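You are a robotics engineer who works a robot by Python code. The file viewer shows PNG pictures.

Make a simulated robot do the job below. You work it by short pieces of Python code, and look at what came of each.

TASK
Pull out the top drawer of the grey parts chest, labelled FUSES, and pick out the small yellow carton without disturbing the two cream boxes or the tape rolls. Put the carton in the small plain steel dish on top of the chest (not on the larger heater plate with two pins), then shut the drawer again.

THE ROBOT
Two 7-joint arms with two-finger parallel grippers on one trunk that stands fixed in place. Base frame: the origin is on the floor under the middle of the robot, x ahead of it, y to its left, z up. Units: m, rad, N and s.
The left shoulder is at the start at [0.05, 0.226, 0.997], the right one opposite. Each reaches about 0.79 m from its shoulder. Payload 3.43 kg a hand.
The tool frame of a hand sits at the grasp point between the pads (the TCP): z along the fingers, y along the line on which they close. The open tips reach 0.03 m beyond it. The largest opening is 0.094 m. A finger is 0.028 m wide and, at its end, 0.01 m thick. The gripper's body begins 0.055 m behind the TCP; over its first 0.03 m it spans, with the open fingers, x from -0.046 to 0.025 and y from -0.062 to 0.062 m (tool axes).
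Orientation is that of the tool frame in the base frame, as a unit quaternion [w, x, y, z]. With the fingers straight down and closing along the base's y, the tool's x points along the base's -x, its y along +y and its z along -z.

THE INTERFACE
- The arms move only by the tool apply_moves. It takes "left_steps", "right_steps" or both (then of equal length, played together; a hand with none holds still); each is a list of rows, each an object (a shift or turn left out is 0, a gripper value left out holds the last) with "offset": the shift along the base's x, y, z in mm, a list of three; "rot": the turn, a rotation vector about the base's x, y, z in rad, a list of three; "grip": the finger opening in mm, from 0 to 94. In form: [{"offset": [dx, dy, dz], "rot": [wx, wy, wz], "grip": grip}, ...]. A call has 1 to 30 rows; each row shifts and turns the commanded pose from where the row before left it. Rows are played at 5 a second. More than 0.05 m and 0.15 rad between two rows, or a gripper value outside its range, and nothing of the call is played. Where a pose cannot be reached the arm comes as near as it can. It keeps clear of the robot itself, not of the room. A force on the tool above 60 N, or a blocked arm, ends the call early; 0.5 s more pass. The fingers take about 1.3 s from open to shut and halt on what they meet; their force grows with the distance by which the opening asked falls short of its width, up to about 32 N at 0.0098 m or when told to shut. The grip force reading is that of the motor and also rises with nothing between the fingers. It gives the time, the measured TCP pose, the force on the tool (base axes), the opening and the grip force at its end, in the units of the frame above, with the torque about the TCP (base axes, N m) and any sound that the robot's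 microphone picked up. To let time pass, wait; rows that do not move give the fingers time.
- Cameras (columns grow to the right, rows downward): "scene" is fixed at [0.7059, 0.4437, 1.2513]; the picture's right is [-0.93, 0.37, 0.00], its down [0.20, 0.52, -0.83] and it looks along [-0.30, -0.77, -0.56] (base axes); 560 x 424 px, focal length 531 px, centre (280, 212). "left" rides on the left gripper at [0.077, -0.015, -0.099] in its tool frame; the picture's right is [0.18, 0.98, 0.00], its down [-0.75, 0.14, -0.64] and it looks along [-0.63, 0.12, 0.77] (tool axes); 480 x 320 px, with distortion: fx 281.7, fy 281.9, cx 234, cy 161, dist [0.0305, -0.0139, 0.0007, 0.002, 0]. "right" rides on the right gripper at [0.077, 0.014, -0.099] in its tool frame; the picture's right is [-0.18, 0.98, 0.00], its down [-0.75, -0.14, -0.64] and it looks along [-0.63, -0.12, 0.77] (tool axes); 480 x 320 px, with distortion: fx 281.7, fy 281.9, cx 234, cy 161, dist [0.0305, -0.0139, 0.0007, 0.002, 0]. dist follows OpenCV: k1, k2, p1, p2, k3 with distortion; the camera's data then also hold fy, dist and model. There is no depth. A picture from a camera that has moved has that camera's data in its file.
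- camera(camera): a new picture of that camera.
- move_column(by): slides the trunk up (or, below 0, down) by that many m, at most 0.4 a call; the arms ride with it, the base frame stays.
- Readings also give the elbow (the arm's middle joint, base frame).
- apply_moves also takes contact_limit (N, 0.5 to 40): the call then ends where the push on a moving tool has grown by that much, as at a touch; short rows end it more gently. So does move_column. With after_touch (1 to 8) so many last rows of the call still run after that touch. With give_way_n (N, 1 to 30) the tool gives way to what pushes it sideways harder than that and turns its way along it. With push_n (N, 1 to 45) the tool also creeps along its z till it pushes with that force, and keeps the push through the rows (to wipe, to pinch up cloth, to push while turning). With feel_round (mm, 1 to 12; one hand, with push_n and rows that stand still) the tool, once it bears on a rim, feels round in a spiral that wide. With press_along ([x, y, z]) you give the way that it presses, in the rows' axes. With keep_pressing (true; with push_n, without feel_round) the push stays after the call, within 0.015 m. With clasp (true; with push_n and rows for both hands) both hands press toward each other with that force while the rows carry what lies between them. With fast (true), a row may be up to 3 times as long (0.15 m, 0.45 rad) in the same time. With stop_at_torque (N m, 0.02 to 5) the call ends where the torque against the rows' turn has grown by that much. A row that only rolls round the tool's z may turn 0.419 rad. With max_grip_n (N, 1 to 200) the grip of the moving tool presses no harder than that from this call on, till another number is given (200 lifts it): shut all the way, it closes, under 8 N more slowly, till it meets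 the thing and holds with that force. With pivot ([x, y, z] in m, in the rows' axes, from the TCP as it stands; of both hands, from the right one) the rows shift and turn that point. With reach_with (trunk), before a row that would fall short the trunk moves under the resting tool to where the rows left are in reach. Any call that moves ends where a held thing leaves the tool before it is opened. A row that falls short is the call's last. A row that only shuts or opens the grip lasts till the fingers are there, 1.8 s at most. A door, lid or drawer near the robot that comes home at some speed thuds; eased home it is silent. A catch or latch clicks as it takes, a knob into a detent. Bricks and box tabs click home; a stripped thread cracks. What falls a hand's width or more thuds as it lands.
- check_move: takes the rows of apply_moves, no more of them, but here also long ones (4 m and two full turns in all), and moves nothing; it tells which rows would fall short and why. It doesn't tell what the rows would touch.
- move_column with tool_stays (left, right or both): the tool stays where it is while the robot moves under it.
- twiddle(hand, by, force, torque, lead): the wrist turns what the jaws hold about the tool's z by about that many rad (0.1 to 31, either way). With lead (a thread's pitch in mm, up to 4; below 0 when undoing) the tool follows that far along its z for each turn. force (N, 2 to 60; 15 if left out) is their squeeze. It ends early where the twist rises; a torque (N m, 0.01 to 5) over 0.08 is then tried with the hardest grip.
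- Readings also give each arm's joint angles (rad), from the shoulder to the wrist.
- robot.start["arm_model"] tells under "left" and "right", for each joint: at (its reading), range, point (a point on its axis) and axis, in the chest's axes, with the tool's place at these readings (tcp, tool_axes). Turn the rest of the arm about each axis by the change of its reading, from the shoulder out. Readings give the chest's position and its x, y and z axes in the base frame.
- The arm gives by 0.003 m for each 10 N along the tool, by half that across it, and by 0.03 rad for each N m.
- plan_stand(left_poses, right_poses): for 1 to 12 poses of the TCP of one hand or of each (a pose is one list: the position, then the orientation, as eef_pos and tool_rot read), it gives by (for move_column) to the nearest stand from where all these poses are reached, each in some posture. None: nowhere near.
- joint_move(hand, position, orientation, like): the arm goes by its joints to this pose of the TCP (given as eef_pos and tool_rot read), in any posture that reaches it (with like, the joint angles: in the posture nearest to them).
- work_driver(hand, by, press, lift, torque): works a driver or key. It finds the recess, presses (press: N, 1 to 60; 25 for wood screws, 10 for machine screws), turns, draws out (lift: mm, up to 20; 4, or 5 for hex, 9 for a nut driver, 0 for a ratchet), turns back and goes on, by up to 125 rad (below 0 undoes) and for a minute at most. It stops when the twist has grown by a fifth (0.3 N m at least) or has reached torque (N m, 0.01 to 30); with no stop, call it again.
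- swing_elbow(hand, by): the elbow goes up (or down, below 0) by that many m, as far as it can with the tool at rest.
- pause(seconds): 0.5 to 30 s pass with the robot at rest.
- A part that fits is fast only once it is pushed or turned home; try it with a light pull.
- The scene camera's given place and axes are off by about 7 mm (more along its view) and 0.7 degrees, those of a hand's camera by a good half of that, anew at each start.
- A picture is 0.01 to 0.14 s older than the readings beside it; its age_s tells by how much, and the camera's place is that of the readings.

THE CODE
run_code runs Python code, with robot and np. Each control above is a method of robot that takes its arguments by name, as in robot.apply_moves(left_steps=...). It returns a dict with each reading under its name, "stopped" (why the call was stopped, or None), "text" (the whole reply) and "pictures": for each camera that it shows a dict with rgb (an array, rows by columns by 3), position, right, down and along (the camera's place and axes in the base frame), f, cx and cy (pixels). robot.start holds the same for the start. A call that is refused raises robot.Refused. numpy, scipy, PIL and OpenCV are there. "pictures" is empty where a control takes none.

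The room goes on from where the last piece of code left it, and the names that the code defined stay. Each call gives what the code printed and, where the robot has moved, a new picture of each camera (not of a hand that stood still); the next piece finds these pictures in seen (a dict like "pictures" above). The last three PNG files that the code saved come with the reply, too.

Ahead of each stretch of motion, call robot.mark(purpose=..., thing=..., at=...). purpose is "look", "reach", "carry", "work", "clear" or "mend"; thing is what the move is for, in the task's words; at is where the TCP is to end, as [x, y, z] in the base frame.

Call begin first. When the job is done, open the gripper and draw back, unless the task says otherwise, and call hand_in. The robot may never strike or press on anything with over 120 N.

Request:
begin()

```text
The code runs in /workdir/runs/start0.
clock: 0.0
left_eef_pos: [0.4648, -0.0849, 0.9646]
left_tool_rot: [-0.001, -0.001, 1.0, 0.0]
left_force: [-0.9, -0.7, 0.9]
left_ft_torque: [-0.02, 0.02, 0.02]
left_opening: 0.094
left_finger_force: 0.0
left_joint angles: [1.66, -0.178, -1.091, 1.014, 1.393, -2.011, 1.176]
left_elbow: [0.3452, 0.1549, 1.0315]
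right_eef_pos: [0.2843, -0.3599, 0.8697]
right_tool_rot: [0.0, 0.0, 1.0, 0.001]
right_force: [0.1, 0.1, 0.7]
right_ft_torque: [0.0, 0.02, 0.03]
right_opening: 0.0939
right_finger_force: 0.0
right_joint angles: [-0.18, 1.436, 0.504, 2.311, 1.691, -1.897, 0.716]
right_elbow: [0.0618, -0.5257, 0.964]
trunk travel left (down, up): [-0.025, 0.242]
chest position: [0.0001, 0.0006, 0.9971]
chest axes: [[1.0, 0.0004, 0.0], [-0.0004, 1.0, 0.0], [0.0, 0.0, 1.0]]
at 0 s; pictures: scene, right, left
```

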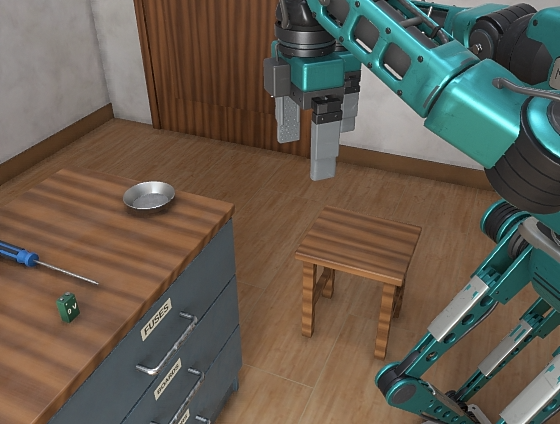

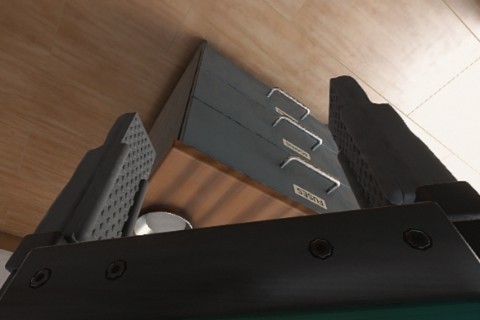

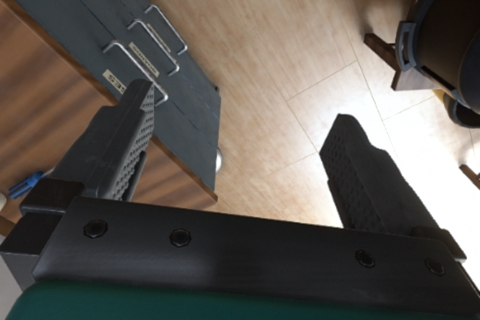

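```python
from PIL import Image
import cv2
S=robot.start
print(S.keys())
for k,p in S['pictures'].items():
    print(k,{a:(b if a!='rgb' else b.shape) for a,b in p.items()})
    Image.fromarray(p['rgb']).resize((p['rgb'].shape[1]*3,p['rgb'].shape[0]*3),Image.LANCZOS).save(f'{k}.png')
print(S['arm_model'])
```

```text
dict_keys(['stopped', 'text', 'clock', 'left_eef_pos', 'left_tool_rot', 'left_force', 'left_ft_torque', 'left_opening', 'left_finger_force', 'left_joint angles', 'left_elbow', 'right_eef_pos', 'right_tool_rot', 'right_force', 'right_ft_torque', 'right_opening', 'right_finger_force', 'right_joint angles', 'right_elbow', 'trunk travel left (down, up)', 'chest position', 'chest axes', 'pictures', 'arm_model'])
scene {'position': array([0.7059, 0.4437, 1.2513]), 'right': array([-0.9309,  0.3653,  0.    ]), 'down': array([ 0.2035,  0.5186, -0.8305]), 'along': array([-0.3034, -0.7731, -0.5571]), 'f': 531.1, 'cx': 280.0, 'cy': 212.0, 'age_s': 0.036, 'rgb': (424, 560, 3)}
right {'position': array([ 0.2095, -0.3463,  0.9689]), 'right': array([ 1.839e-01,  9.830e-01, -5.000e-04]), 'down': array([ 0.7535, -0.1407,  0.6422]), 'along': array([ 0.6312, -0.1186, -0.7665]), 'f': 281.7, 'cx': 234.0, 'cy': 161.0, 'fy': 281.9, 'dist': array([ 0.0305, -0.0139,  0.0007,  0.002 ,  0.    ]), 'model': 'radial', 'age_s': 0.04, 'rgb': (320, 480, 3)}
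left {'position': array([ 0.3875, -0.099 ,  1.0648]), 'right': array([-1.866e-01,  9.824e-01,  7.000e-04]), 'down': array([0.7533, 0.1425, 0.642 ]), 'along': array([ 0.6306,  0.1203, -0.7668]), 'f': 281.7, 'cx': 234.0, 'cy': 161.0, 'fy': 281.9, 'dist': array([ 0.0305, -0.0139,  0.0007,  0.002 ,  0.    ]), 'model': 'radial', 'age_s': 0.027, 'rgb': (320, 480, 3)}
{'left': {'at': [1.65981, -0.17837, -1.09083, 1.01491, 1.39242, -2.0101, 1.17688], 'range': [[-1.15192, 2.96706], [-0.40143, 2.56563], [-2.56563, 2.56563], [0.03491, 2.51327], [-2.86234, 2.86234], [-2.00713, 2.00713], [-3.00197, 3.00197]], 'point': [[0.05, 0.1612, 0.0], [0.05, 0.2256, 0.0], [0.1393, 0.2095, 0.008], [0.3438, 0.1543, 0.0355], [0.3954, 0.0819, 0.0723], [0.4653, -0.0851, 0.1572], [0.4652, -0.0851, 0.1022]], 'axis': [[0.0, -1.0, 0.0], [-0.0889, 0.0, 0.996], [-0.9802, 0.1774, -0.0875], [-0.0027, -0.4544, -0.8908], [-0.3493, 0.8351, -0.4249], [-0.9226, -0.3857, 0.0004], [0.0005, -0.0002, 1.0]], 'slides': [False, False, False, False, False, False, False], 'tcp': [0.4652, -0.085, -0.0328], 'tool_axes': [[-1.0, -0.0021, 0.0005], [-0.0021, 1.0, 0.0002], [-0.0005, 0.0002, -1.0]]}, 'right': {'at': [-0.17977, 1.43623, 0.50405, 2.31134, 1.69175, -1.89805, 0.71471], 'range': [[-1.15192, 2.96706], [-0.40143, 2.56563], [-2.56563, 2.56563], [0.03491, 2.51327], [-2.86234, 2.86234], [-2.00713, 2.00713], [-3.00197, 3.00197]], 'point': [[0.05, -0.1612, 0.0], [0.05, -0.2256, 0.0], [0.0478, -0.3159, -0.012], [0.0617, -0.528, -0.0338], [0.1414, -0.4851, -0.0013], [0.2844, -0.361, 0.0629], [0.2844, -0.361, 0.0079]], 'axis': [[0.0, -1.0, 0.0], [-0.9839, 0.0, 0.1787], [-0.024, -0.991, -0.132], [-0.3201, -0.1175, 0.9401], [0.7153, 0.6207, 0.3211], [0.6553, -0.7553, 0.0004], [0.0, -0.0004, -1.0]], 'slides': [False, False, False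, False, False, False, False], 'tcp': [0.2844, -0.3611, -0.1271], 'tool_axes': [[-1.0, 0.0001, 0.0], [0.0001, 1.0, -0.0004], [0.0, -0.0004, -1.0]]}}
at 0 s; pictures: scene.png, right.png, left.png
```

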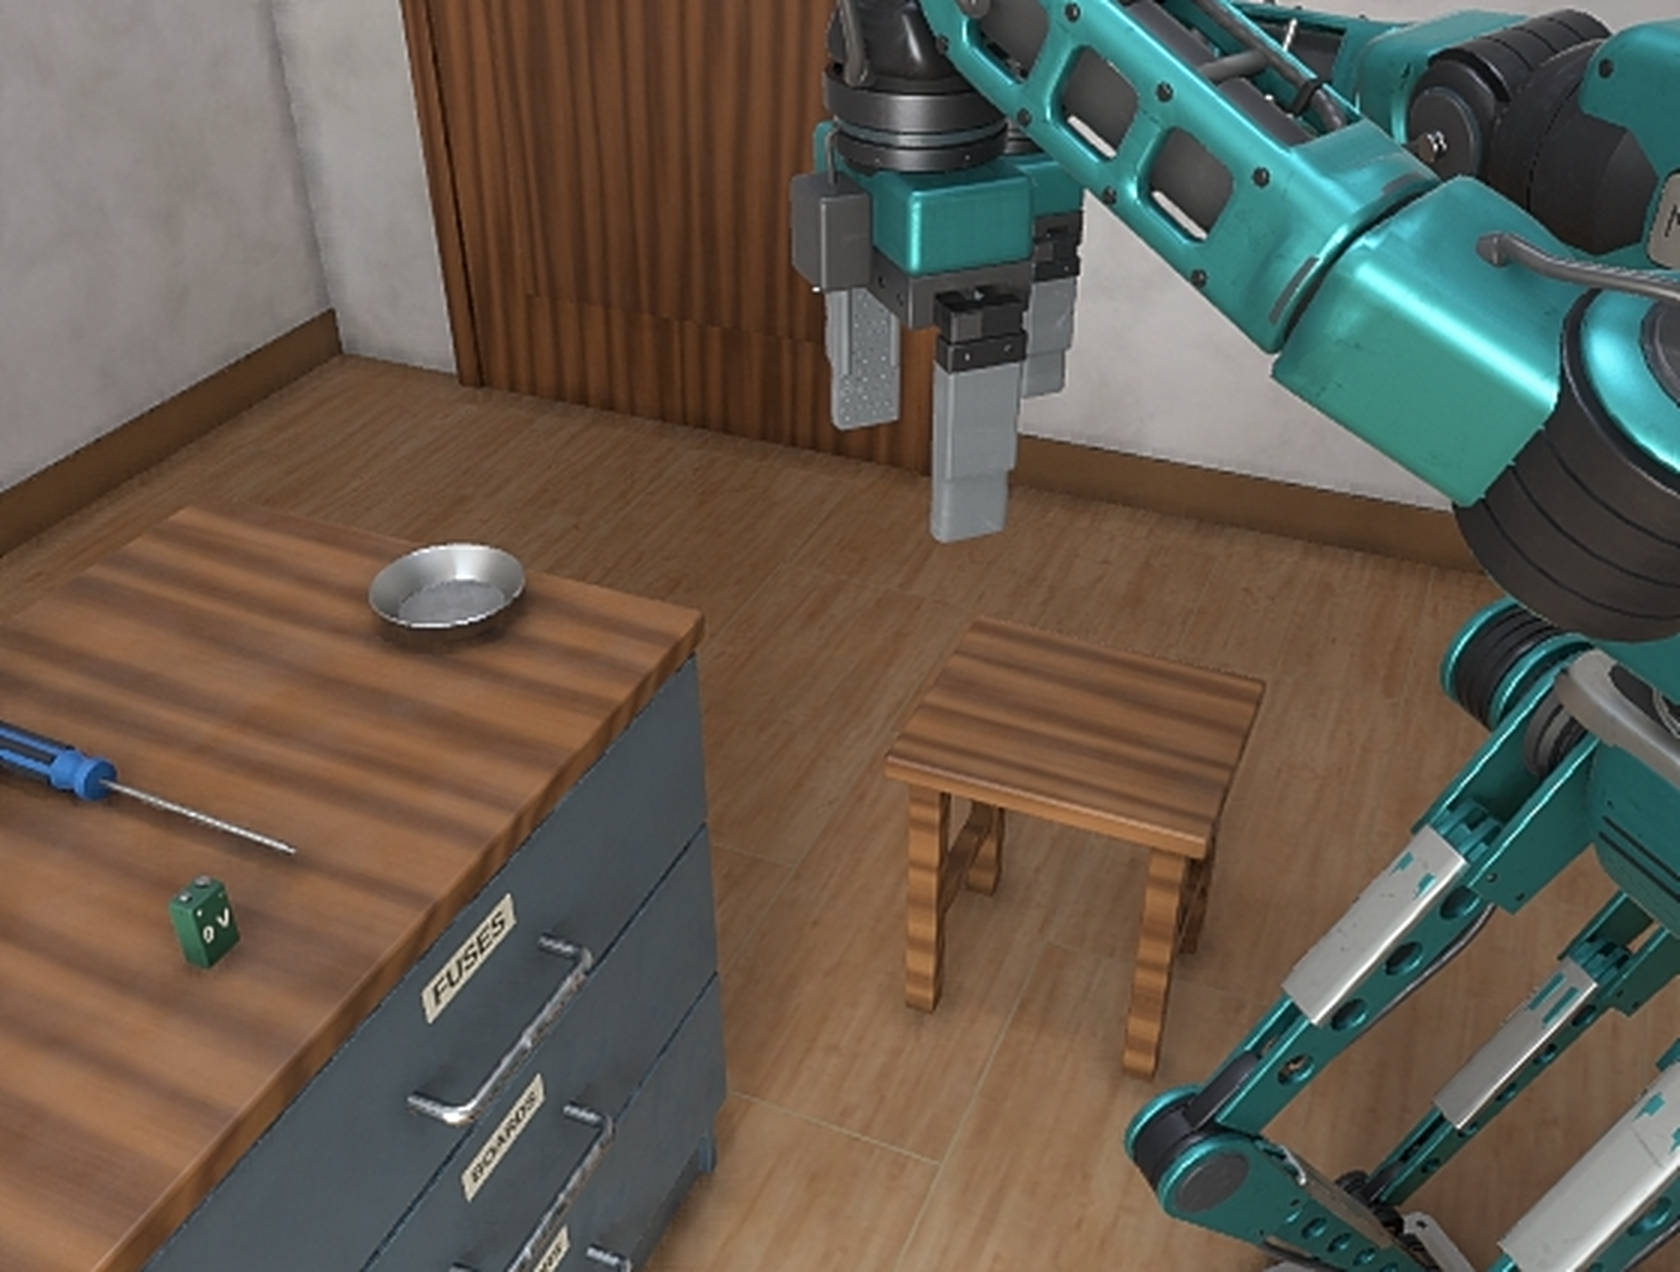

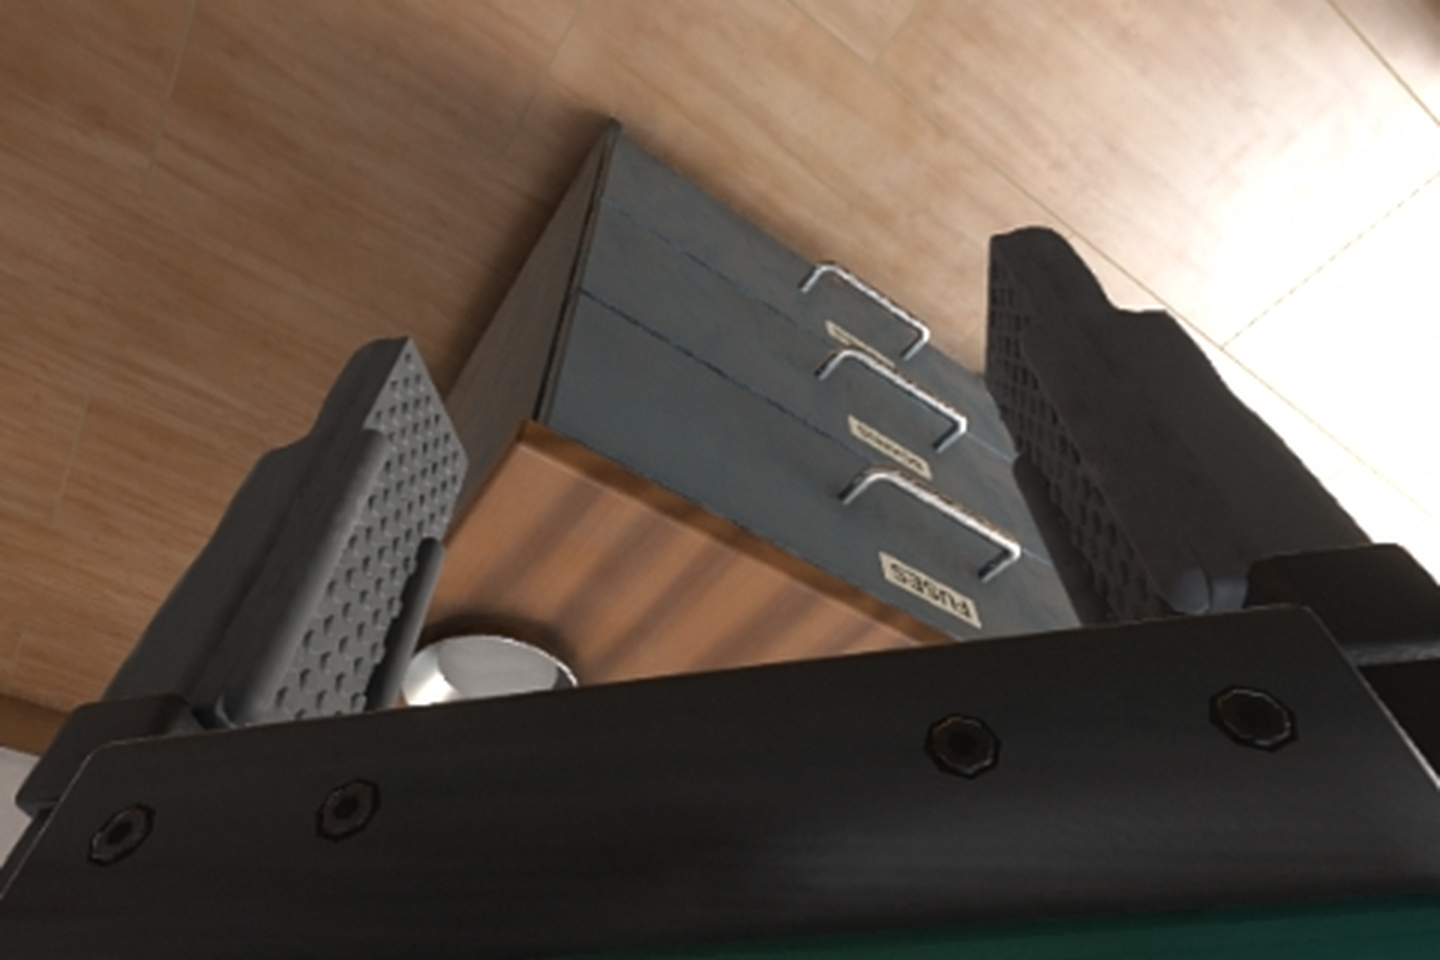

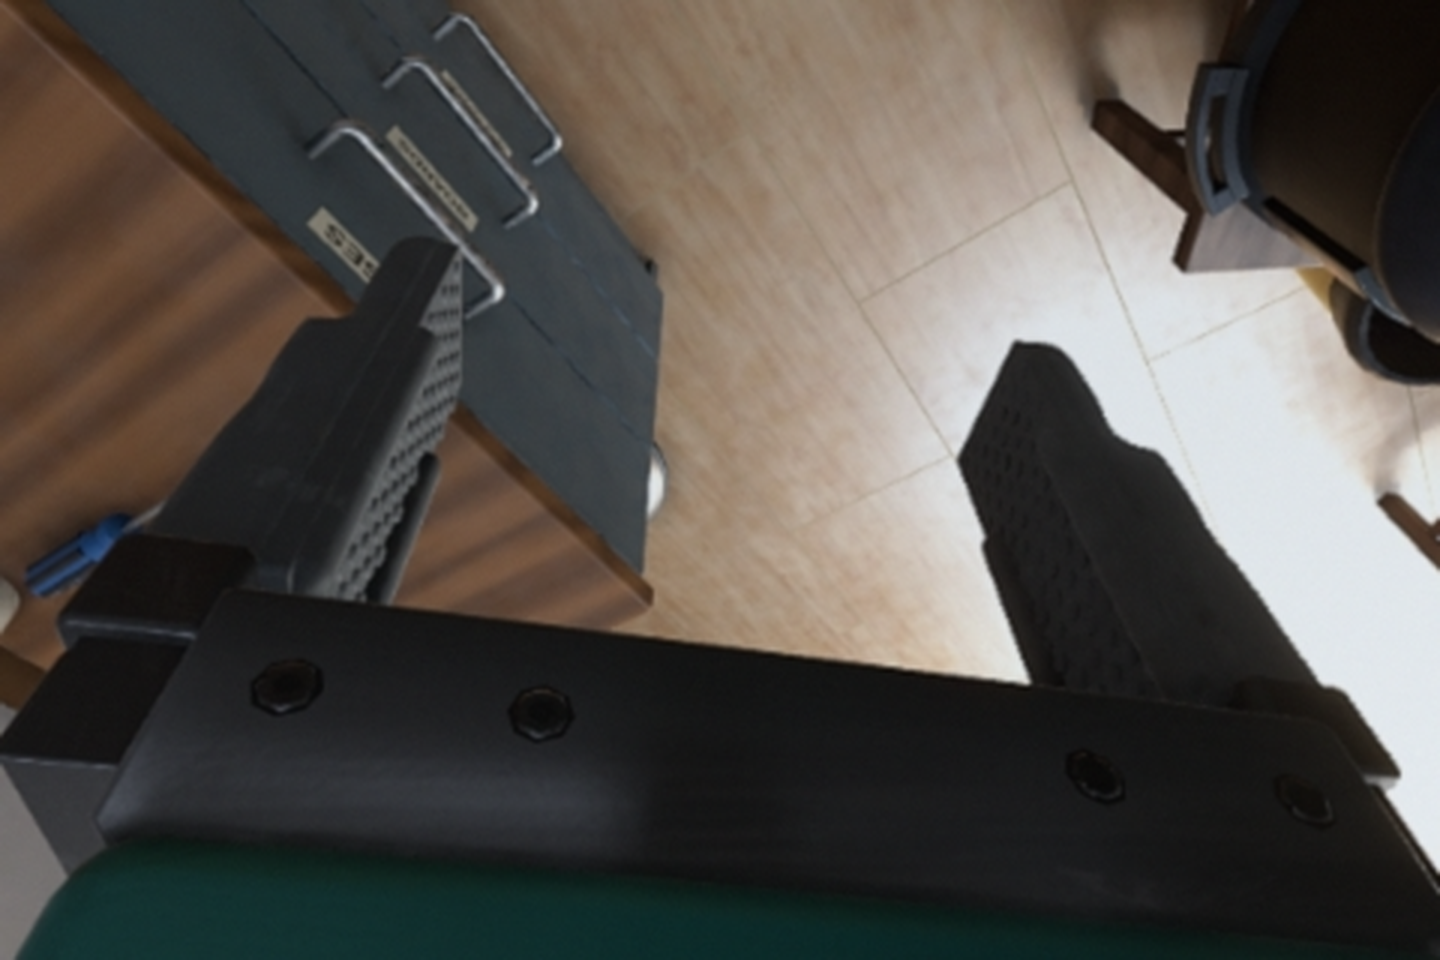

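```python
from scipy.spatial.transform import Rotation as Rot
np.set_printoptions(precision=4,suppress=True)
def ray(p,u,v,s=1):
    u=(u+0.5)/s-0.5; v=(v+0.5)/s-0.5
    if 'dist' in p:
        K=np.array([[p['f'],0,p['cx']],[0,p['fy'],p['cy']],[0,0,1]])
        x,y=cv2.undistortPoints(np.array([[[u,v]]],float),K,np.array(p['dist']))[0,0]
    else:
        x=(u-p['cx'])/p['f']; y=(v-p['cy'])/p['f']
    d=x*p['right']+y*p['down']+p['along']
    return np.array(p['position']),d/np.linalg.norm(d)
def proj(p,X,s=1):
    d=np.array(X)-p['position']; c=np.array([d@p['right'],d@p['down'],d@p['along']])
    if 'dist' in p:
        K=np.array([[p['f'],0,p['cx']],[0,p['fy'],p['cy']],[0,0,1]])
        uv=cv2.projectPoints(c[None],np.zeros(3),np.zeros(3),K,np.array(p['dist']))[0][0,0]
    else: uv=np.array([p['cx']+p['f']*c[0]/c[2],p['cy']+p['f']*c[1]/c[2]])
    return (uv+0.5)*s-0.5
def tri(*rays):
    A=np.zeros((3,3));b=np.zeros(3)
    for o,d in rays:
        M=np.eye(3)-np.outer(d,d);A+=M;b+=M@o
    X=np.linalg.solve(A,b)
    return X,[round(1000*np.linalg.norm(np.cross(X-o,d)),1) for o,d in rays]
def onz(r,z):
    o,d=r; return o+d*(z-o[2])/d[2]
P0=S['pictures'];sc,rc,lc=P0['scene'],P0['right'],P0['left']
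print('corner',tri(ray(sc,703,612,3),ray(rc,522,441,3)))
print('lab TR',tri(ray(sc,512,895,3),ray(rc,884,585,3),ray(lc,308,225,3)))
print('lab BR',tri(ray(sc,515,921,3),ray(rc,879,552,3),ray(lc,323,207,3)))
print('lab TL',tri(ray(sc,422,995,3),ray(rc,979,628,3)))
print('lab BL',tri(ray(sc,430,1022,3),ray(rc,974,597,3)))
print('post R',tri(ray(sc,545,941,3),ray(rc,845,499,3),ray(lc,312,155,3)))
print('post L',tri(ray(sc,413,1102,3),ray(rc,983,575,3)))
print('bend R',tri(ray(sc,586,955,3),ray(rc,871,471,3),ray(lc,346,126,3)))
print('bend L',tri(ray(sc,459,1118,3),ray(rc,1015,548,3),ray(lc,499,293,3)))
def crop(p,box,s,name):
    im=Image.fromarray(p['rgb']).crop(box); im.resize((im.width*s,im.height*s),Image.BICUBIC).save(name)
crop(sc,(120,285,220,385),10,'a.png');crop(rc,(265,140,355,220),10,'b.png');crop(lc,(90,25,180,115),10,'c.png')
```

```text
corner (array([ 0.4468, -0.4847,  0.6285]), [np.float64(1.5), np.float64(1.5)])
lab TR (array([ 0.6333, -0.2979,  0.5802]), [np.float64(3.2), np.float64(7.3), np.float64(7.0)])
lab BR (array([ 0.632 , -0.2981,  0.5548]), [np.float64(3.4), np.float64(5.2), np.float64(7.6)])
lab TL (array([ 0.6951, -0.2404,  0.577 ]), [np.float64(1.5), np.float64(1.5)])
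lab BL (array([ 0.6925, -0.2391,  0.5531]), [np.float64(0.7), np.float64(0.7)])
post R (array([ 0.6147, -0.3149,  0.5166]), [np.float64(3.5), np.float64(5.2), np.float64(7.3)])
post L (array([ 0.7122, -0.2217,  0.5135]), [np.float64(1.1), np.float64(1.1)])
bend R (array([ 0.5932, -0.2942,  0.515 ]), [np.float64(3.9), np.float64(6.2), np.float64(8.4)])
bend L (array([ 0.6904, -0.195 ,  0.5143]), [np.float64(3.2), np.float64(4.7), np.float64(6.7)])
at 0 s; pictures: a.png, b.png, c.png
```

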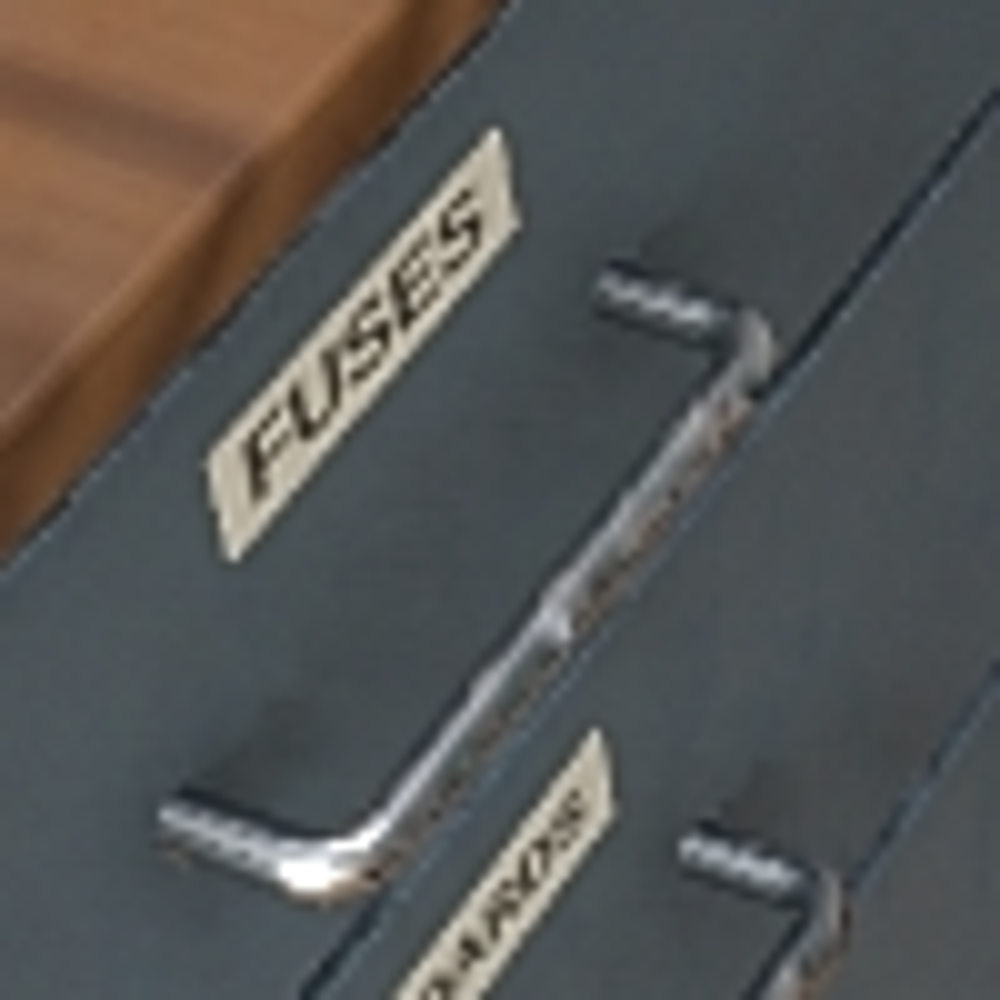

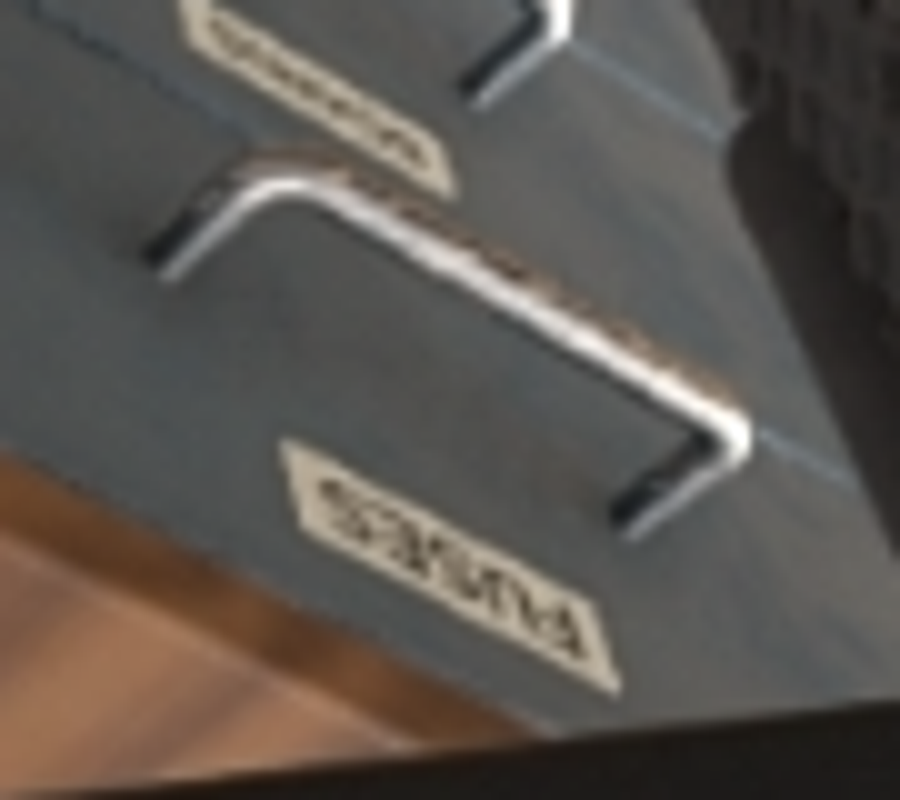

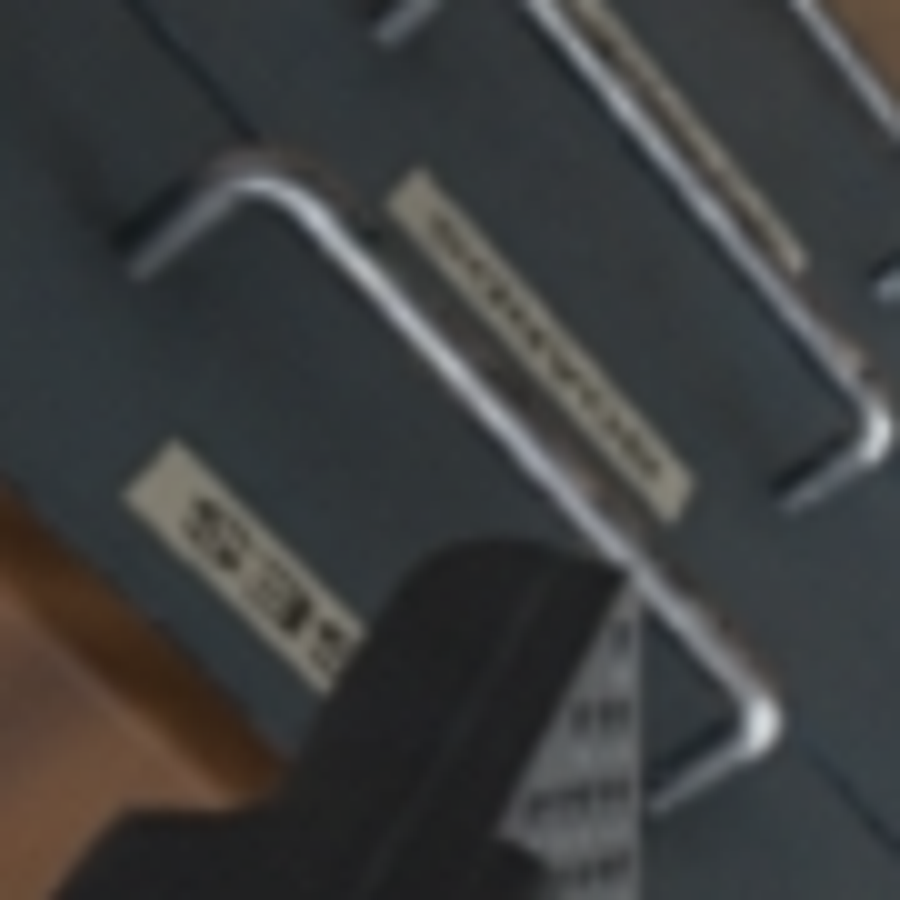

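```python
from PIL import ImageDraw
def sheet(items,name,s=10,cols=3,gain=1.0):
    ims=[]
    for p,box in items:
        a=np.clip(255*(p['rgb']/255.)**(1/gain),0,255).astype(np.uint8)
        im=Image.fromarray(a).crop(box); im=im.resize((im.width*s,im.height*s),Image.BICUBIC)
        d=ImageDraw.Draw(im)
        for u in range(box[0],box[2]):
            if u%10==0:
                x=(u-box[0]+0.5)*s; d.line([x,0,x,8],fill='yellow'); d.text((x+2,8),str(u),fill='yellow')
                for v in range(box[1],box[3]):
                    if v%10==0:
                        y=(v-box[1]+0.5)*s; d.ellipse([x-1,y-1,x+1,y+1],fill='cyan')
        for v in range(box[1],box[3]):
            if v%10==0:
                y=(v-box[1]+0.5)*s; d.line([0,y,8,y],fill='yellow'); d.text((10,y-4),str(v),fill='yellow')
        ims.append(im)
    w=max(i.width for i in ims);h=max(i.height for i in ims)
    rows=(len(ims)+cols-1)//cols
    out=Image.new('RGB',(w*min(cols,len(ims)),h*rows))
    for k,i in enumerate(ims): out.paste(i,((k%cols)*w,(k//cols)*h))
    out.save(name)
sheet([(sc,(205,185,255,235)),(sc,(205,255,255,305)),(sc,(215,305,265,355)),(rc,(160,115,210,165)),(rc,(175,55,225,105)),(lc,(185,165,235,215))],'a.png',gain=1.3)
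sheet([(sc,(115,165,185,235)),(sc,(270,120,340,190))],'b.png',cols=2)
sheet([(rc,(105,100,175,170)),(rc,(310,65,380,135)),(lc,(110,70,180,140)),(lc,(305,100,375,170))],'c.png',s=8,cols=2,gain=1.6)
```

```text
at 0 s; pictures: a.png, b.png, c.png
```

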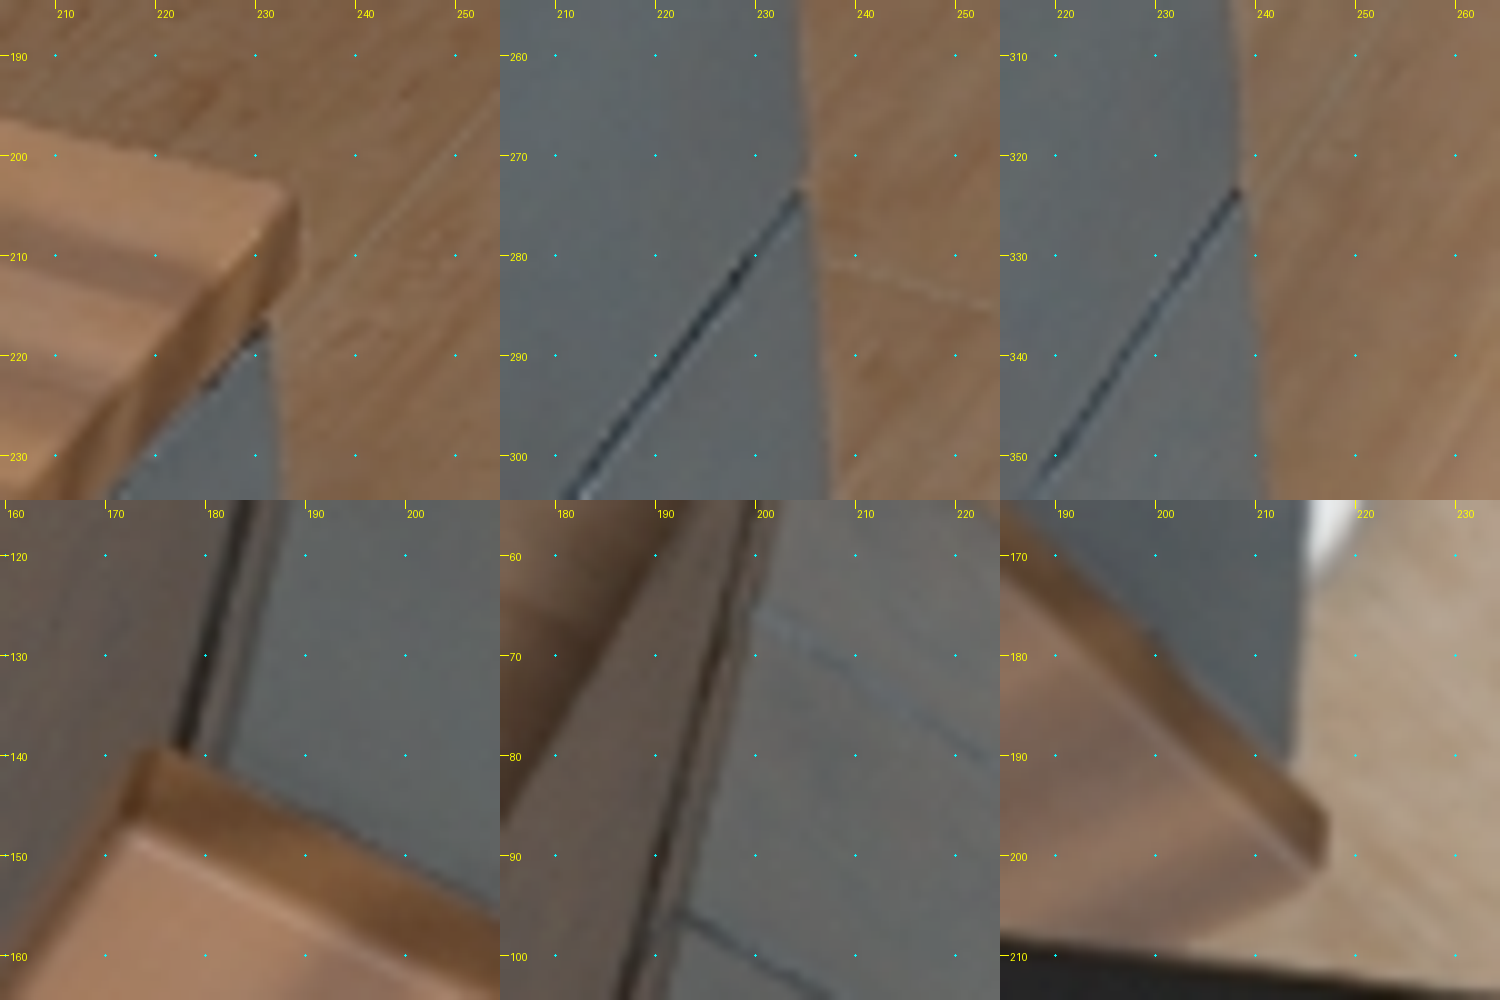

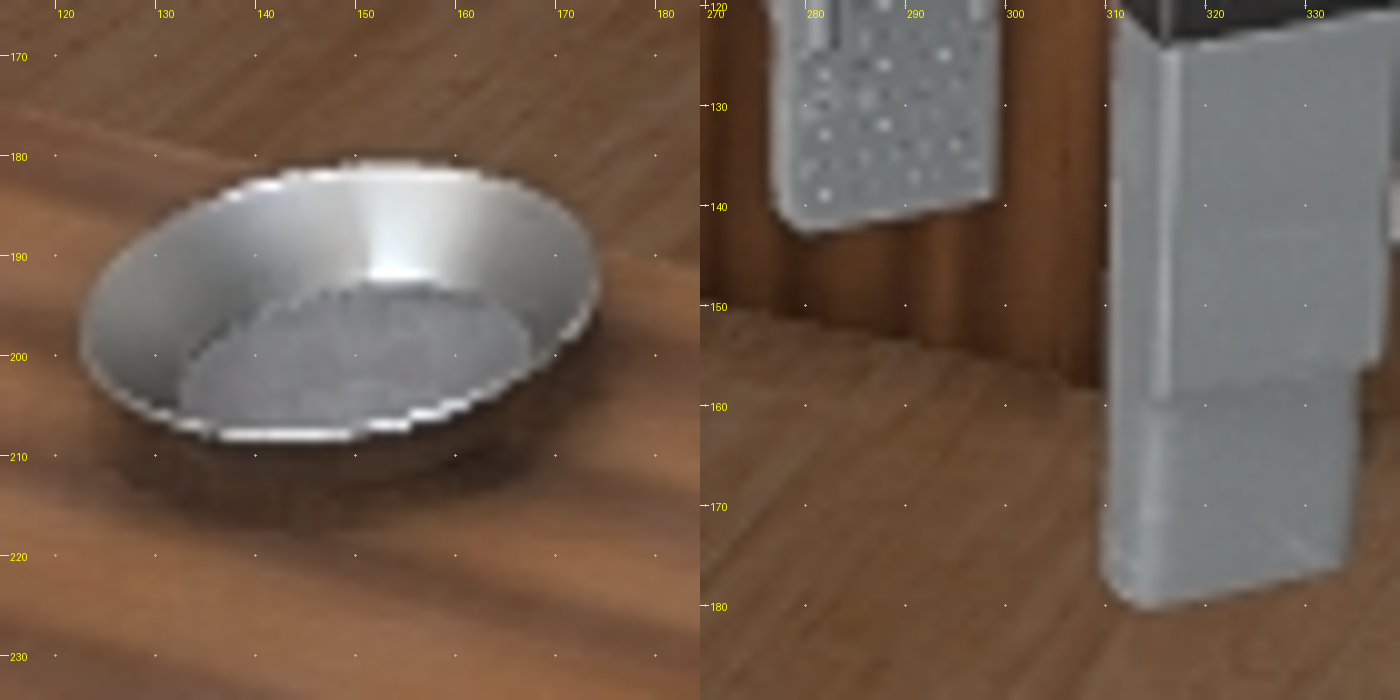

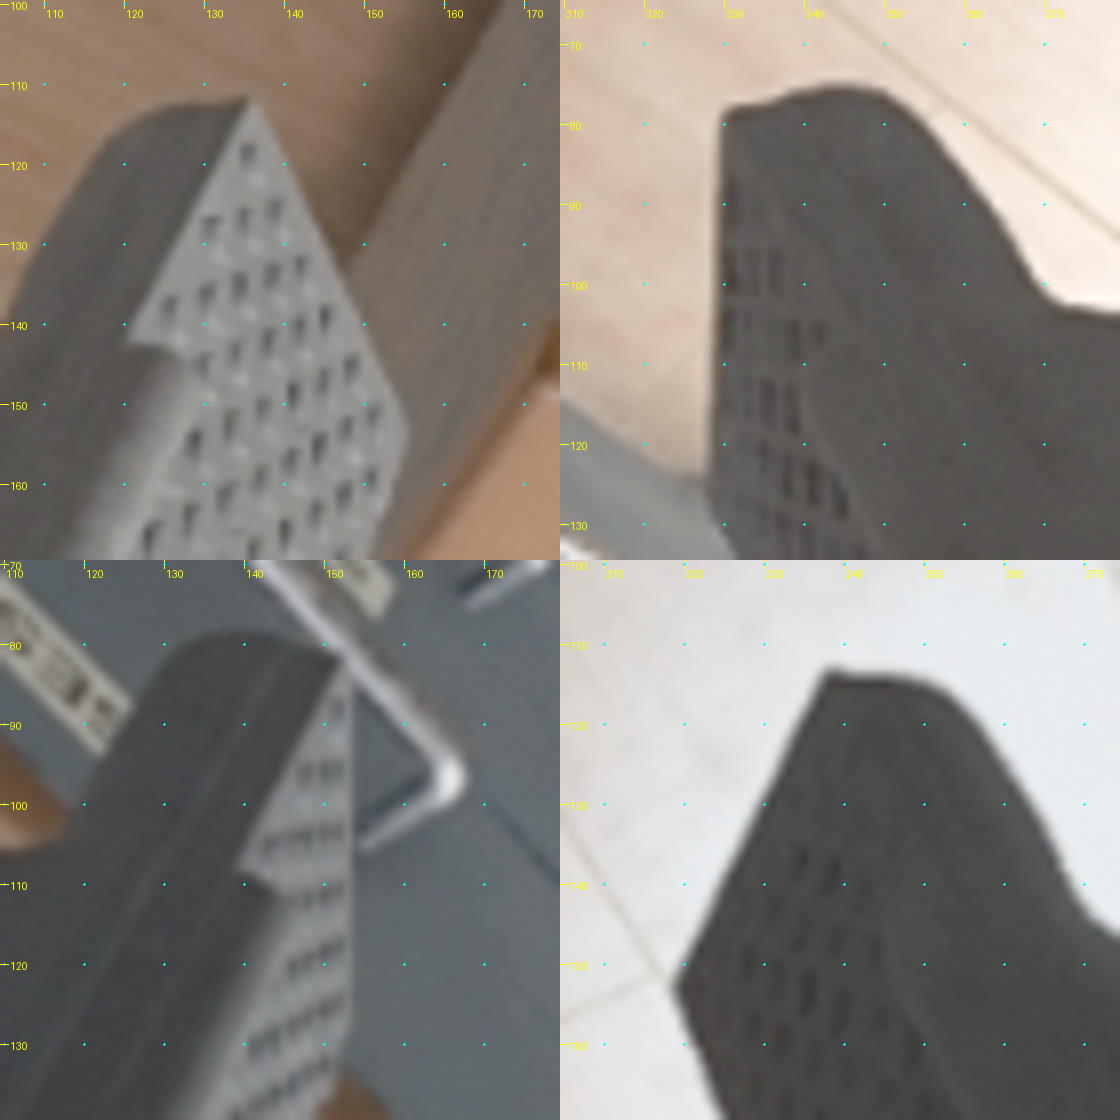

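```python
from scipy.optimize import least_squares
def Rq(q): return Rot.from_quat([q[1],q[2],q[3],q[0]]).as_matrix()
def qR(R): q=Rot.from_matrix(R).as_quat(); return [q[3],q[0],q[1],q[2]]
def corr(p,e):
    Rm=np.array([p['right'],p['down'],p['along']]).T
    q=dict(p); q['position']=p['position']+Rm@e[:3]
    R2=Rm@Rot.from_rotvec(e[3:]).as_matrix()
    q['right'],q['down'],q['along']=R2.T
    return q
G0=dict(x=0.663,y=-0.268,yaw=0.78,hz=0.515,hw=0.068,hd=0.035,lw=0.043,l1=0.578,l0=0.554,tw=0.305,tn=0.0,tz=0.63,tb=0.61,fw=0.295,g1=0.45,g2=0.3,pw=0.013,pz=0.03,py=0.047,dz=0.15)
def CF(g,a,n,z):
    c,s=np.cos(g['yaw']),np.sin(g['yaw'])
    return np.array([g['x']+a*c-n*s,g['y']+a*s+n*c,z])
def c10(box,x,y): return (box[0]+x/10-0.5,box[1]+y/10-0.5)
def c3(x,y): return ((x+.5)/3-.5,(y+.5)/3-.5)
A_,B_,C_=(120,285),(265,140),(90,25)
def TF(r,h,v): return np.array(r[h+'_eef_pos'])+Rq(r[h+'_tool_rot'])@np.array(v)
pts=[];lns=[]
def pt(cam,p,f,uv,sd=0.6): pts.append((cam,p,f,np.array(uv),sd))
def ln(cam,p,f0,f1,uv,sd=0.6): lns.append((cam,p,f0,f1,np.array(uv),sd))
postR=lambda g:CF(g,-g['hw'],0,g['hz']);postL=lambda g:CF(g,g['hw'],0,g['hz'])
barR=lambda g:CF(g,-g['hw'],g['hd'],g['hz']);barL=lambda g:CF(g,g['hw'],g['hd'],g['hz'])
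lTR=lambda g:CF(g,-g['lw'],0,g['l1']);lBR=lambda g:CF(g,-g['lw'],0,g['l0']);lTL=lambda g:CF(g,g['lw'],0,g['l1']);lBL=lambda g:CF(g,g['lw'],0,g['l0'])
topR=lambda g:CF(g,-g['tw'],g['tn'],g['tz']);topL=lambda g:CF(g,g['tw'],g['tn'],g['tz'])
tbR=lambda g:CF(g,-g['tw'],g['tn'],g['tb']);tbL=lambda g:CF(g,g['tw'],g['tn'],g['tb'])
topRB=lambda g:CF(g,-g['tw'],-0.3,g['tz'])
g1R=lambda g:CF(g,-g['fw'],0,g['g1']);g1L=lambda g:CF(g,g['fw'],0,g['g1']);g2R=lambda g:CF(g,-g['fw'],0,g['g2'])
pt('scene',sc,postR,c10(A_,603,283),1);pt('scene',sc,postL,c10(A_,165,818),1)
pt('right',rc,postR,c10(B_,158,268),1);pt('right',rc,postL,c10(B_,620,530),1);pt('left',lc,postR,c10(C_,125,258),1)
for f,a,b in[(lTR,(497,125),(300,525)),(lBR,(520,222),(280,437)),(lTL,(203,470),(622,697)),(lBL,(228,567),(592,600))]:
    pt('scene',sc,f,c10(A_,*a));pt('right',rc,f,c10(B_,*b))
pt('left',lc,lTR,c10(C_,122,492));pt('left',lc,lBR,c10(C_,173,440))
for uv in[(715,425),(440,775)]: ln('scene',sc,barR,barL,c10(A_,*uv))
for uv in[(360,205),(680,385)]: ln('right',rc,barR,barL,c10(B_,*uv))
for uv in[(355,245),(700,625)]: ln('left',lc,barR,barL,c10(C_,*uv))
ln('scene',sc,postR,barR,c10(A_,700,312));ln('scene',sc,postL,barL,c10(A_,260,855))
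ln('right',rc,postR,barR,c10(B_,220,207));ln('right',rc,postL,barL,c10(B_,700,468))
ln('left',lc,postR,barR,c10(C_,200,200));ln('left',lc,postL,barL,c10(C_,700,762))
pt('scene',sc,topR,(234.2,203.2),1);pt('right',rc,topR,(172,147),1);pt('left',lc,topL,(217,201.7),1)
pt('scene',sc,tbR,(234.7,212),1);pt('right',rc,tbR,(174.5,138.5),1);pt('left',lc,tbL,(217.5,195.7),1)
ln('scene',sc,topR,topL,c3(92,1268),1);ln('scene',sc,topR,topL,c10(A_,255,160),1)
ln('scene',sc,topR,topRB,c3(192,505),1)
ln('right',rc,topR,topL,c10(B_,390,740),1);ln('left',lc,topR,topL,c10(C_,0,575),1);ln('left',lc,topR,topL,c3(22,0),1)
pt('scene',sc,g1R,(235,273));pt('right',rc,g1R,(193.3,96.3));pt('scene',sc,g2R,(238.6,323));pt('right',rc,g2R,(200,65.5),1)
ln('scene',sc,g1R,g1L,c10(A_,330,965));ln('scene',sc,g1R,g1L,c3(372,1268));ln('left',lc,g1R,g1L,c10(C_,185,60))
for cam,p,sg,uv in[('scene',sc,-1,c10(A_,685,845)),('right',rc,1,c10(B_,470,97)),('left',lc,-1,c10(C_,375,30)),('left',lc,1,c10(C_,783,500)),('right',rc,-1,c3(820,377))]:
    pt(cam,p,(lambda sg:lambda g:CF(g,sg*g['hw'],0,g['hz']-g['dz']))(sg),uv,1)
for cam,p,sg,uv in[('scene',sc,-1,c3(590,1252)),('right',rc,1,c3(905,357)),('left',lc,-1,c3(437,37)),('left',lc,1,c3(535,161)),('right',rc,-1,c3(803,290))]:
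    pt(cam,p,(lambda sg:lambda g:CF(g,sg*g['hw'],0,g['hz']-2*g['dz']))(sg),uv,1)
def pad(h,sx,sy,r=S): return lambda g:TF(r,h,[sx*g['pw'],sy*g['py'],g['pz']])
for sx,sy,uv in[(1,-1,(135.8,111.3)),(-1,-1,(155.8,153)),(1,1,(329.6,78)),(-1,1,(327.5,127.5))]: pt('right',rc,pad('right',sx,sy),uv,1)
for sx,sy,uv in[(1,-1,(153,81.5)),(-1,-1,(153.3,127.5)),(1,1,(337.7,112.6)),(-1,1,(318.3,153))]: pt('left',lc,pad('left',sx,sy),uv,1)
pt('scene',sc,pad('left',-1,-1),(279.3,143.2),1);pt('scene',sc,pad('left',1,-1),(299,139),1)
cams=['scene','right','left']
def fit():
    keys=list(G0)
    def un(x): return dict(zip(keys,x[18:])),{c:x[6*i:6*i+6] for i,c in enumerate(cams)}
    sd0=np.array([.004,.004,.007,.007,.007,.007]+[.0025]*3+[.0045]*3+[.0025]*3+[.0045]*3)
    def res(x):
        g,E=un(x); r=list(x[:18]/sd0)
        r+=[(g['pz']-.03)/.001,(g['py']-.047)/.0007,(g['pw']-.013)/.002]
        cache={}
        def cp(cam,p):
            if id(p) not in cache: cache[id(p)]=corr(p,E[cam])
            return cache[id(p)]
        for cam,p,f,uv,sd in pts: r+=list((proj(cp(cam,p),f(g))-uv)/sd)
        for cam,p,f0,f1,uv,sd in lns:
            o,d=ray(cp(cam,p),*uv); nn=np.cross(f0(g)-o,f1(g)-o); r.append(p['f']*(nn@d)/np.linalg.norm(nn)/sd)
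        return np.array(r)
    s=least_squares(res,np.r_[np.zeros(18),list(G0.values())],loss='soft_l1',x_scale=0.01)
    g,E=un(s.x); sd=np.sqrt(np.diag(np.linalg.pinv(s.jac.T@s.jac)))
    print({k:(round(float(v),4),round(float(e),4)) for (k,v),e in zip(g.items(),sd[18:])});print(E);print('rms',np.sqrt(np.mean(s.fun**2)),'max',np.abs(s.fun).max(),np.abs(s.fun).argmax())
    return g,E
g,E=fit()
print('bar mid',CF(g,0,g['hd'],g['hz']))
```

```text
{'x': (0.6635, 0.0026), 'y': (-0.2699, 0.0015), 'yaw': (0.7868, 0.0037), 'hz': (0.5109, 0.0041), 'hw': (0.0697, 0.0007), 'hd': (0.0373, 0.0009), 'lw': (0.0451, 0.0006), 'l1': (0.5734, 0.0036), 'l0': (0.5484, 0.0038), 'tw': (0.3062, 0.002), 'tn': (0.0008, 0.0015), 'tz': (0.6208, 0.0035), 'tb': (0.5992, 0.0037), 'fw': (0.292, 0.0022), 'g1': (0.4366, 0.0049), 'g2': (0.2736, 0.0067), 'pw': (0.0137, 0.0003), 'pz': (0.0296, 0.001), 'py': (0.0478, 0.0006), 'dz': (0.162, 0.0021)}
{'scene': array([ 0.0009,  0.0056,  0.0054, -0.0015, -0.0001,  0.0085]), 'right': array([ 0.0004, -0.0025,  0.0013,  0.0025,  0.0019, -0.0001]), 'left': array([-0.0052, -0.0004, -0.0021,  0.006 , -0.0026, -0.0004])}
rms 0.7181659433836708 max 3.90425002001174 125
bar mid [ 0.6371 -0.2436  0.5109]
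at 0 s; pictures: none, as the robot has not moved
```

```python
rim_sc=[(122.4,198),(126,190.5),(133,185.3),(141,182),(152,180.4),(163,181.6),(171,185.5),(174.5,191.5),(172,198.2),(165,203.4),(156,207),(145,208.7),(135,208),(127,205)]
rim_rc=[c3(*a) for a in[(401,690),(413,660),(440,641),(480,634),(520,641),(555,658),(577,683)]]
def dres(x):
    r=[]
    for cam,p,L in[('scene',sc,rim_sc),('right',rc,rim_rc)]:
        q=corr(p,E[cam])
        for uv in L: r.append(np.linalg.norm(onz(ray(q,*uv),x[2])[:2]-x[:2])-x[3])
    return np.array(r)
s=least_squares(dres,[.6,-.5,.65,.06]);print(s.x,np.abs(s.fun).max());dish=s.x
q=corr(sc,E['scene'])
print([np.linalg.norm(onz(ray(q,*uv),g['tz']+.002)[:2]-dish[:2]).round(4) for uv in[(132.5,203),(139,196),(152,192.5),(163,194),(167.5,199)]])
print('battery',onz(ray(q,*c3(208,955)),g['tz']),'driver tip',onz(ray(q,*c3(295,851)),g['tz']))
bv=np.array([np.cos(g['yaw']),np.sin(g['yaw']),0]);nv=np.array([-bv[1],bv[0],0]);ez=np.array([0,0,1.])
bar=CF(g,0,g['hd'],g['hz'])
def Rh(th,lean,flip=1):
    th=np.radians(th); z=-nv*np.cos(th)-ez*np.sin(th); x=-bv*flip; y=np.cross(z,x)
    l=np.radians(lean); z2=z*np.cos(l)+bv*np.sin(l); x2=np.cross(y,z2)
    return np.array([x2,y,z2]).T
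AM=S['arm_model']
def fk(h,qj,chest):
    m=AM[h];R=np.eye(3);t=np.zeros(3);P=[]
    for i in range(7):
        p=np.array(m['point'][i]);P.append(R@p+t+chest)
        Ri=Rot.from_rotvec(np.array(m['axis'][i])*(qj[i]-m['at'][i])).as_matrix()
        t=R@(p-Ri@p)+t;R=R@Ri
    return R@np.array(m['tcp'])+t+chest,R@np.array(m['tool_axes']).T,np.array(P)
def one(r,h,p,R): return {'offset':list((np.array(p)-r[h+'_eef_pos'])*1000),'rot':list(Rot.from_matrix(R@Rq(r[h+'_tool_rot']).T).as_rotvec())}
sh=np.array([.05,-.225,.997])
for th in(20,30,40,50,60):
    out=[]
    for lean in(0,10,20,30):
        R=Rh(th,lean);p=bar-0.012*R[:,2];w=p-0.19*R[:,2]
        out.append(round(np.linalg.norm(w-sh),3))
    print(th,out)
for th,lean in[(45,0),(45,10),(45,20),(35,20)]:
    R=Rh(th,lean);p=bar-0.012*R[:,2]
    print(th,lean,robot.plan_stand(right_poses=[list(p)+qR(R)])['text'])
    print(robot.check_move(right_steps=[one(S,'right',p,R)])['text'])
```

```text
[ 0.6137 -0.5536  0.646   0.0555] 0.0018671766464631728
[np.float64(0.0385), np.float64(0.0425), np.float64(0.044), np.float64(0.0426), np.float64(0.0381)]
battery [ 0.7982 -0.2621  0.6208] driver tip [ 0.7455 -0.3315  0.6208]
20 [np.float64(0.626), np.float64(0.606), np.float64(0.592), np.float64(0.585)]
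30 [np.float64(0.611), np.float64(0.591), np.float64(0.577), np.float64(0.571)]
40 [np.float64(0.603), np.float64(0.582), np.float64(0.569), np.float64(0.563)]
50 [np.float64(0.6), np.float64(0.58), np.float64(0.566), np.float64(0.561)]
60 [np.float64(0.605), np.float64(0.584), np.float64(0.57), np.float64(0.565)]
45 0 by: None
every row is in reach
45 10 by: None
every row is in reach
45 20 by: 0.0
every row is in reach
35 20 by: None
every row is in reach
at 0 s; pictures: scene
```

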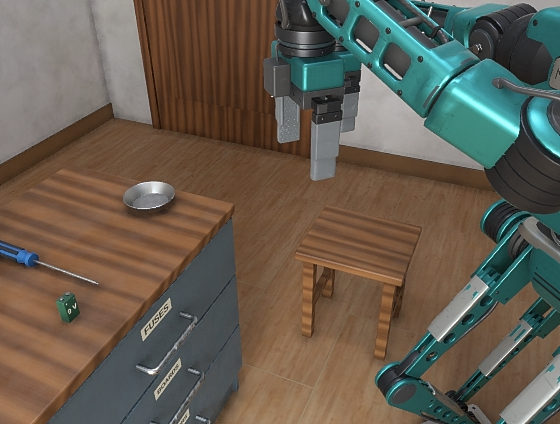

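```python
from scipy.spatial.transform import Slerp
from math import comb
cmd={'p':np.array(S['right_eef_pos'],float),'R':Rq(S['right_tool_rot']),'g':94.}
def ease(t): return 0.5-0.5*np.cos(np.pi*t)
def bez(P,t): n=len(P)-1; return sum(comb(n,i)*t**i*(1-t)**(n-i)*np.array(P[i]) for i in range(n+1))
def path(ctrl,R1,n,g1=None,start=None,ez_=ease):
    st=start or cmd
    sl=Slerp([0,1],Rot.from_matrix([st['R'],R1])); g1=st['g'] if g1 is None else g1
    return [(bez([st['p']]+list(ctrl),s),sl(min(s,1)).as_matrix(),st['g']+(g1-st['g'])*s) for s in ez_(np.arange(1,n+1)/n)]
def rows(L):
    p,R=cmd['p'],cmd['R'];out=[]
    for p1,R1,g1 in L:
        out.append({'offset':[float(v) for v in (p1-p)*1000],'rot':[float(v) for v in Rot.from_matrix(R1@R.T).as_rotvec()],'grip':float(g1)});p,R=p1,R1
    return out
def go(L,**kw):
    global last
    last=r=robot.apply_moves(right_steps=rows(L),**kw)
    cmd['p'],cmd['R'],cmd['g']=L[-1]
    print('stopped:',r['stopped'])
    print('\n'.join(l for l in r['text'].split('\n') if not l.startswith('left_')))
    print('err mm',(np.array(r['right_eef_pos'])-cmd['p'])*1000,'rot',Rot.from_matrix(Rq(r['right_tool_rot'])@cmd['R'].T).as_rotvec())
    return r
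def sync(r): cmd['p']=np.array(r['right_eef_pos'],float);cmd['R']=Rq(r['right_tool_rot'])
def toC(X): d=np.array(X)-[g['x'],g['y'],0]; return np.array([d@bv,d@nv,d[2]])
print('back corner',toC(onz(ray(q,*c3(192,505)),g['tz'])))
for nm,uv in[('knee',(1180,1140)),('hip',(1500,660))]:
    o,d=ray(q,*c3(*uv)); print(nm,[o+d*(y-o[1])/d[1] for y in(-.1,-.15,-.2)])
RH=Rh(37,15)
pre=bar-0.085*RH[:,2]
L=path([pre-0.09*RH[:,2],pre],RH,16,32)
c=robot.check_move(right_steps=rows(L));print(c['text'])
pg=bar-0.013*RH[:,2]
print(robot.check_move(right_steps=rows(L+[(pg,RH,32)]+[(pg+nv*d,RH,32) for d in(.05,.1,.15,.2,.25,.3)]))['text'])
if 'every row is in reach' in c['text']:
    robot.mark(purpose='reach',thing='handle of the top drawer, labelled FUSES',at=[float(v) for v in pg])
    r1=go(L)
```

```text
back corner [-0.2891 -0.4509  0.6208]
knee [array([ 0.2608, -0.1   ,  0.403 ]), array([ 0.2199, -0.15  ,  0.3256]), array([ 0.179 , -0.2   ,  0.2481])]
hip [array([ 0.0977, -0.1   ,  0.7352]), array([ 0.0418, -0.15  ,  0.6884]), array([-0.0141, -0.2   ,  0.6415])]
right hand would fall short: row 8, 9, 10, 11, 12, 13, 14, 15, 16 (row 8: joint 1, 2 at its end (1 is at the shoulder); short by 0.046 m and 0.122 rad; another posture of the arm reaches the last pose; with reach_with the robot looks for a place from which the rows are in reach)
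right hand would fall short: row 8, 9, 10, 11, 12, 13, 14, 15, 16, 17, 18, 19, 20, 21, 22, 23 (row 8: joint 1, 2 at its end (1 is at the shoulder); short by 0.046 m and 0.122 rad; another posture of the arm reaches the last pose; with reach_with the robot looks for a place from which the rows are in reach)
at 0 s; pictures: scene
```

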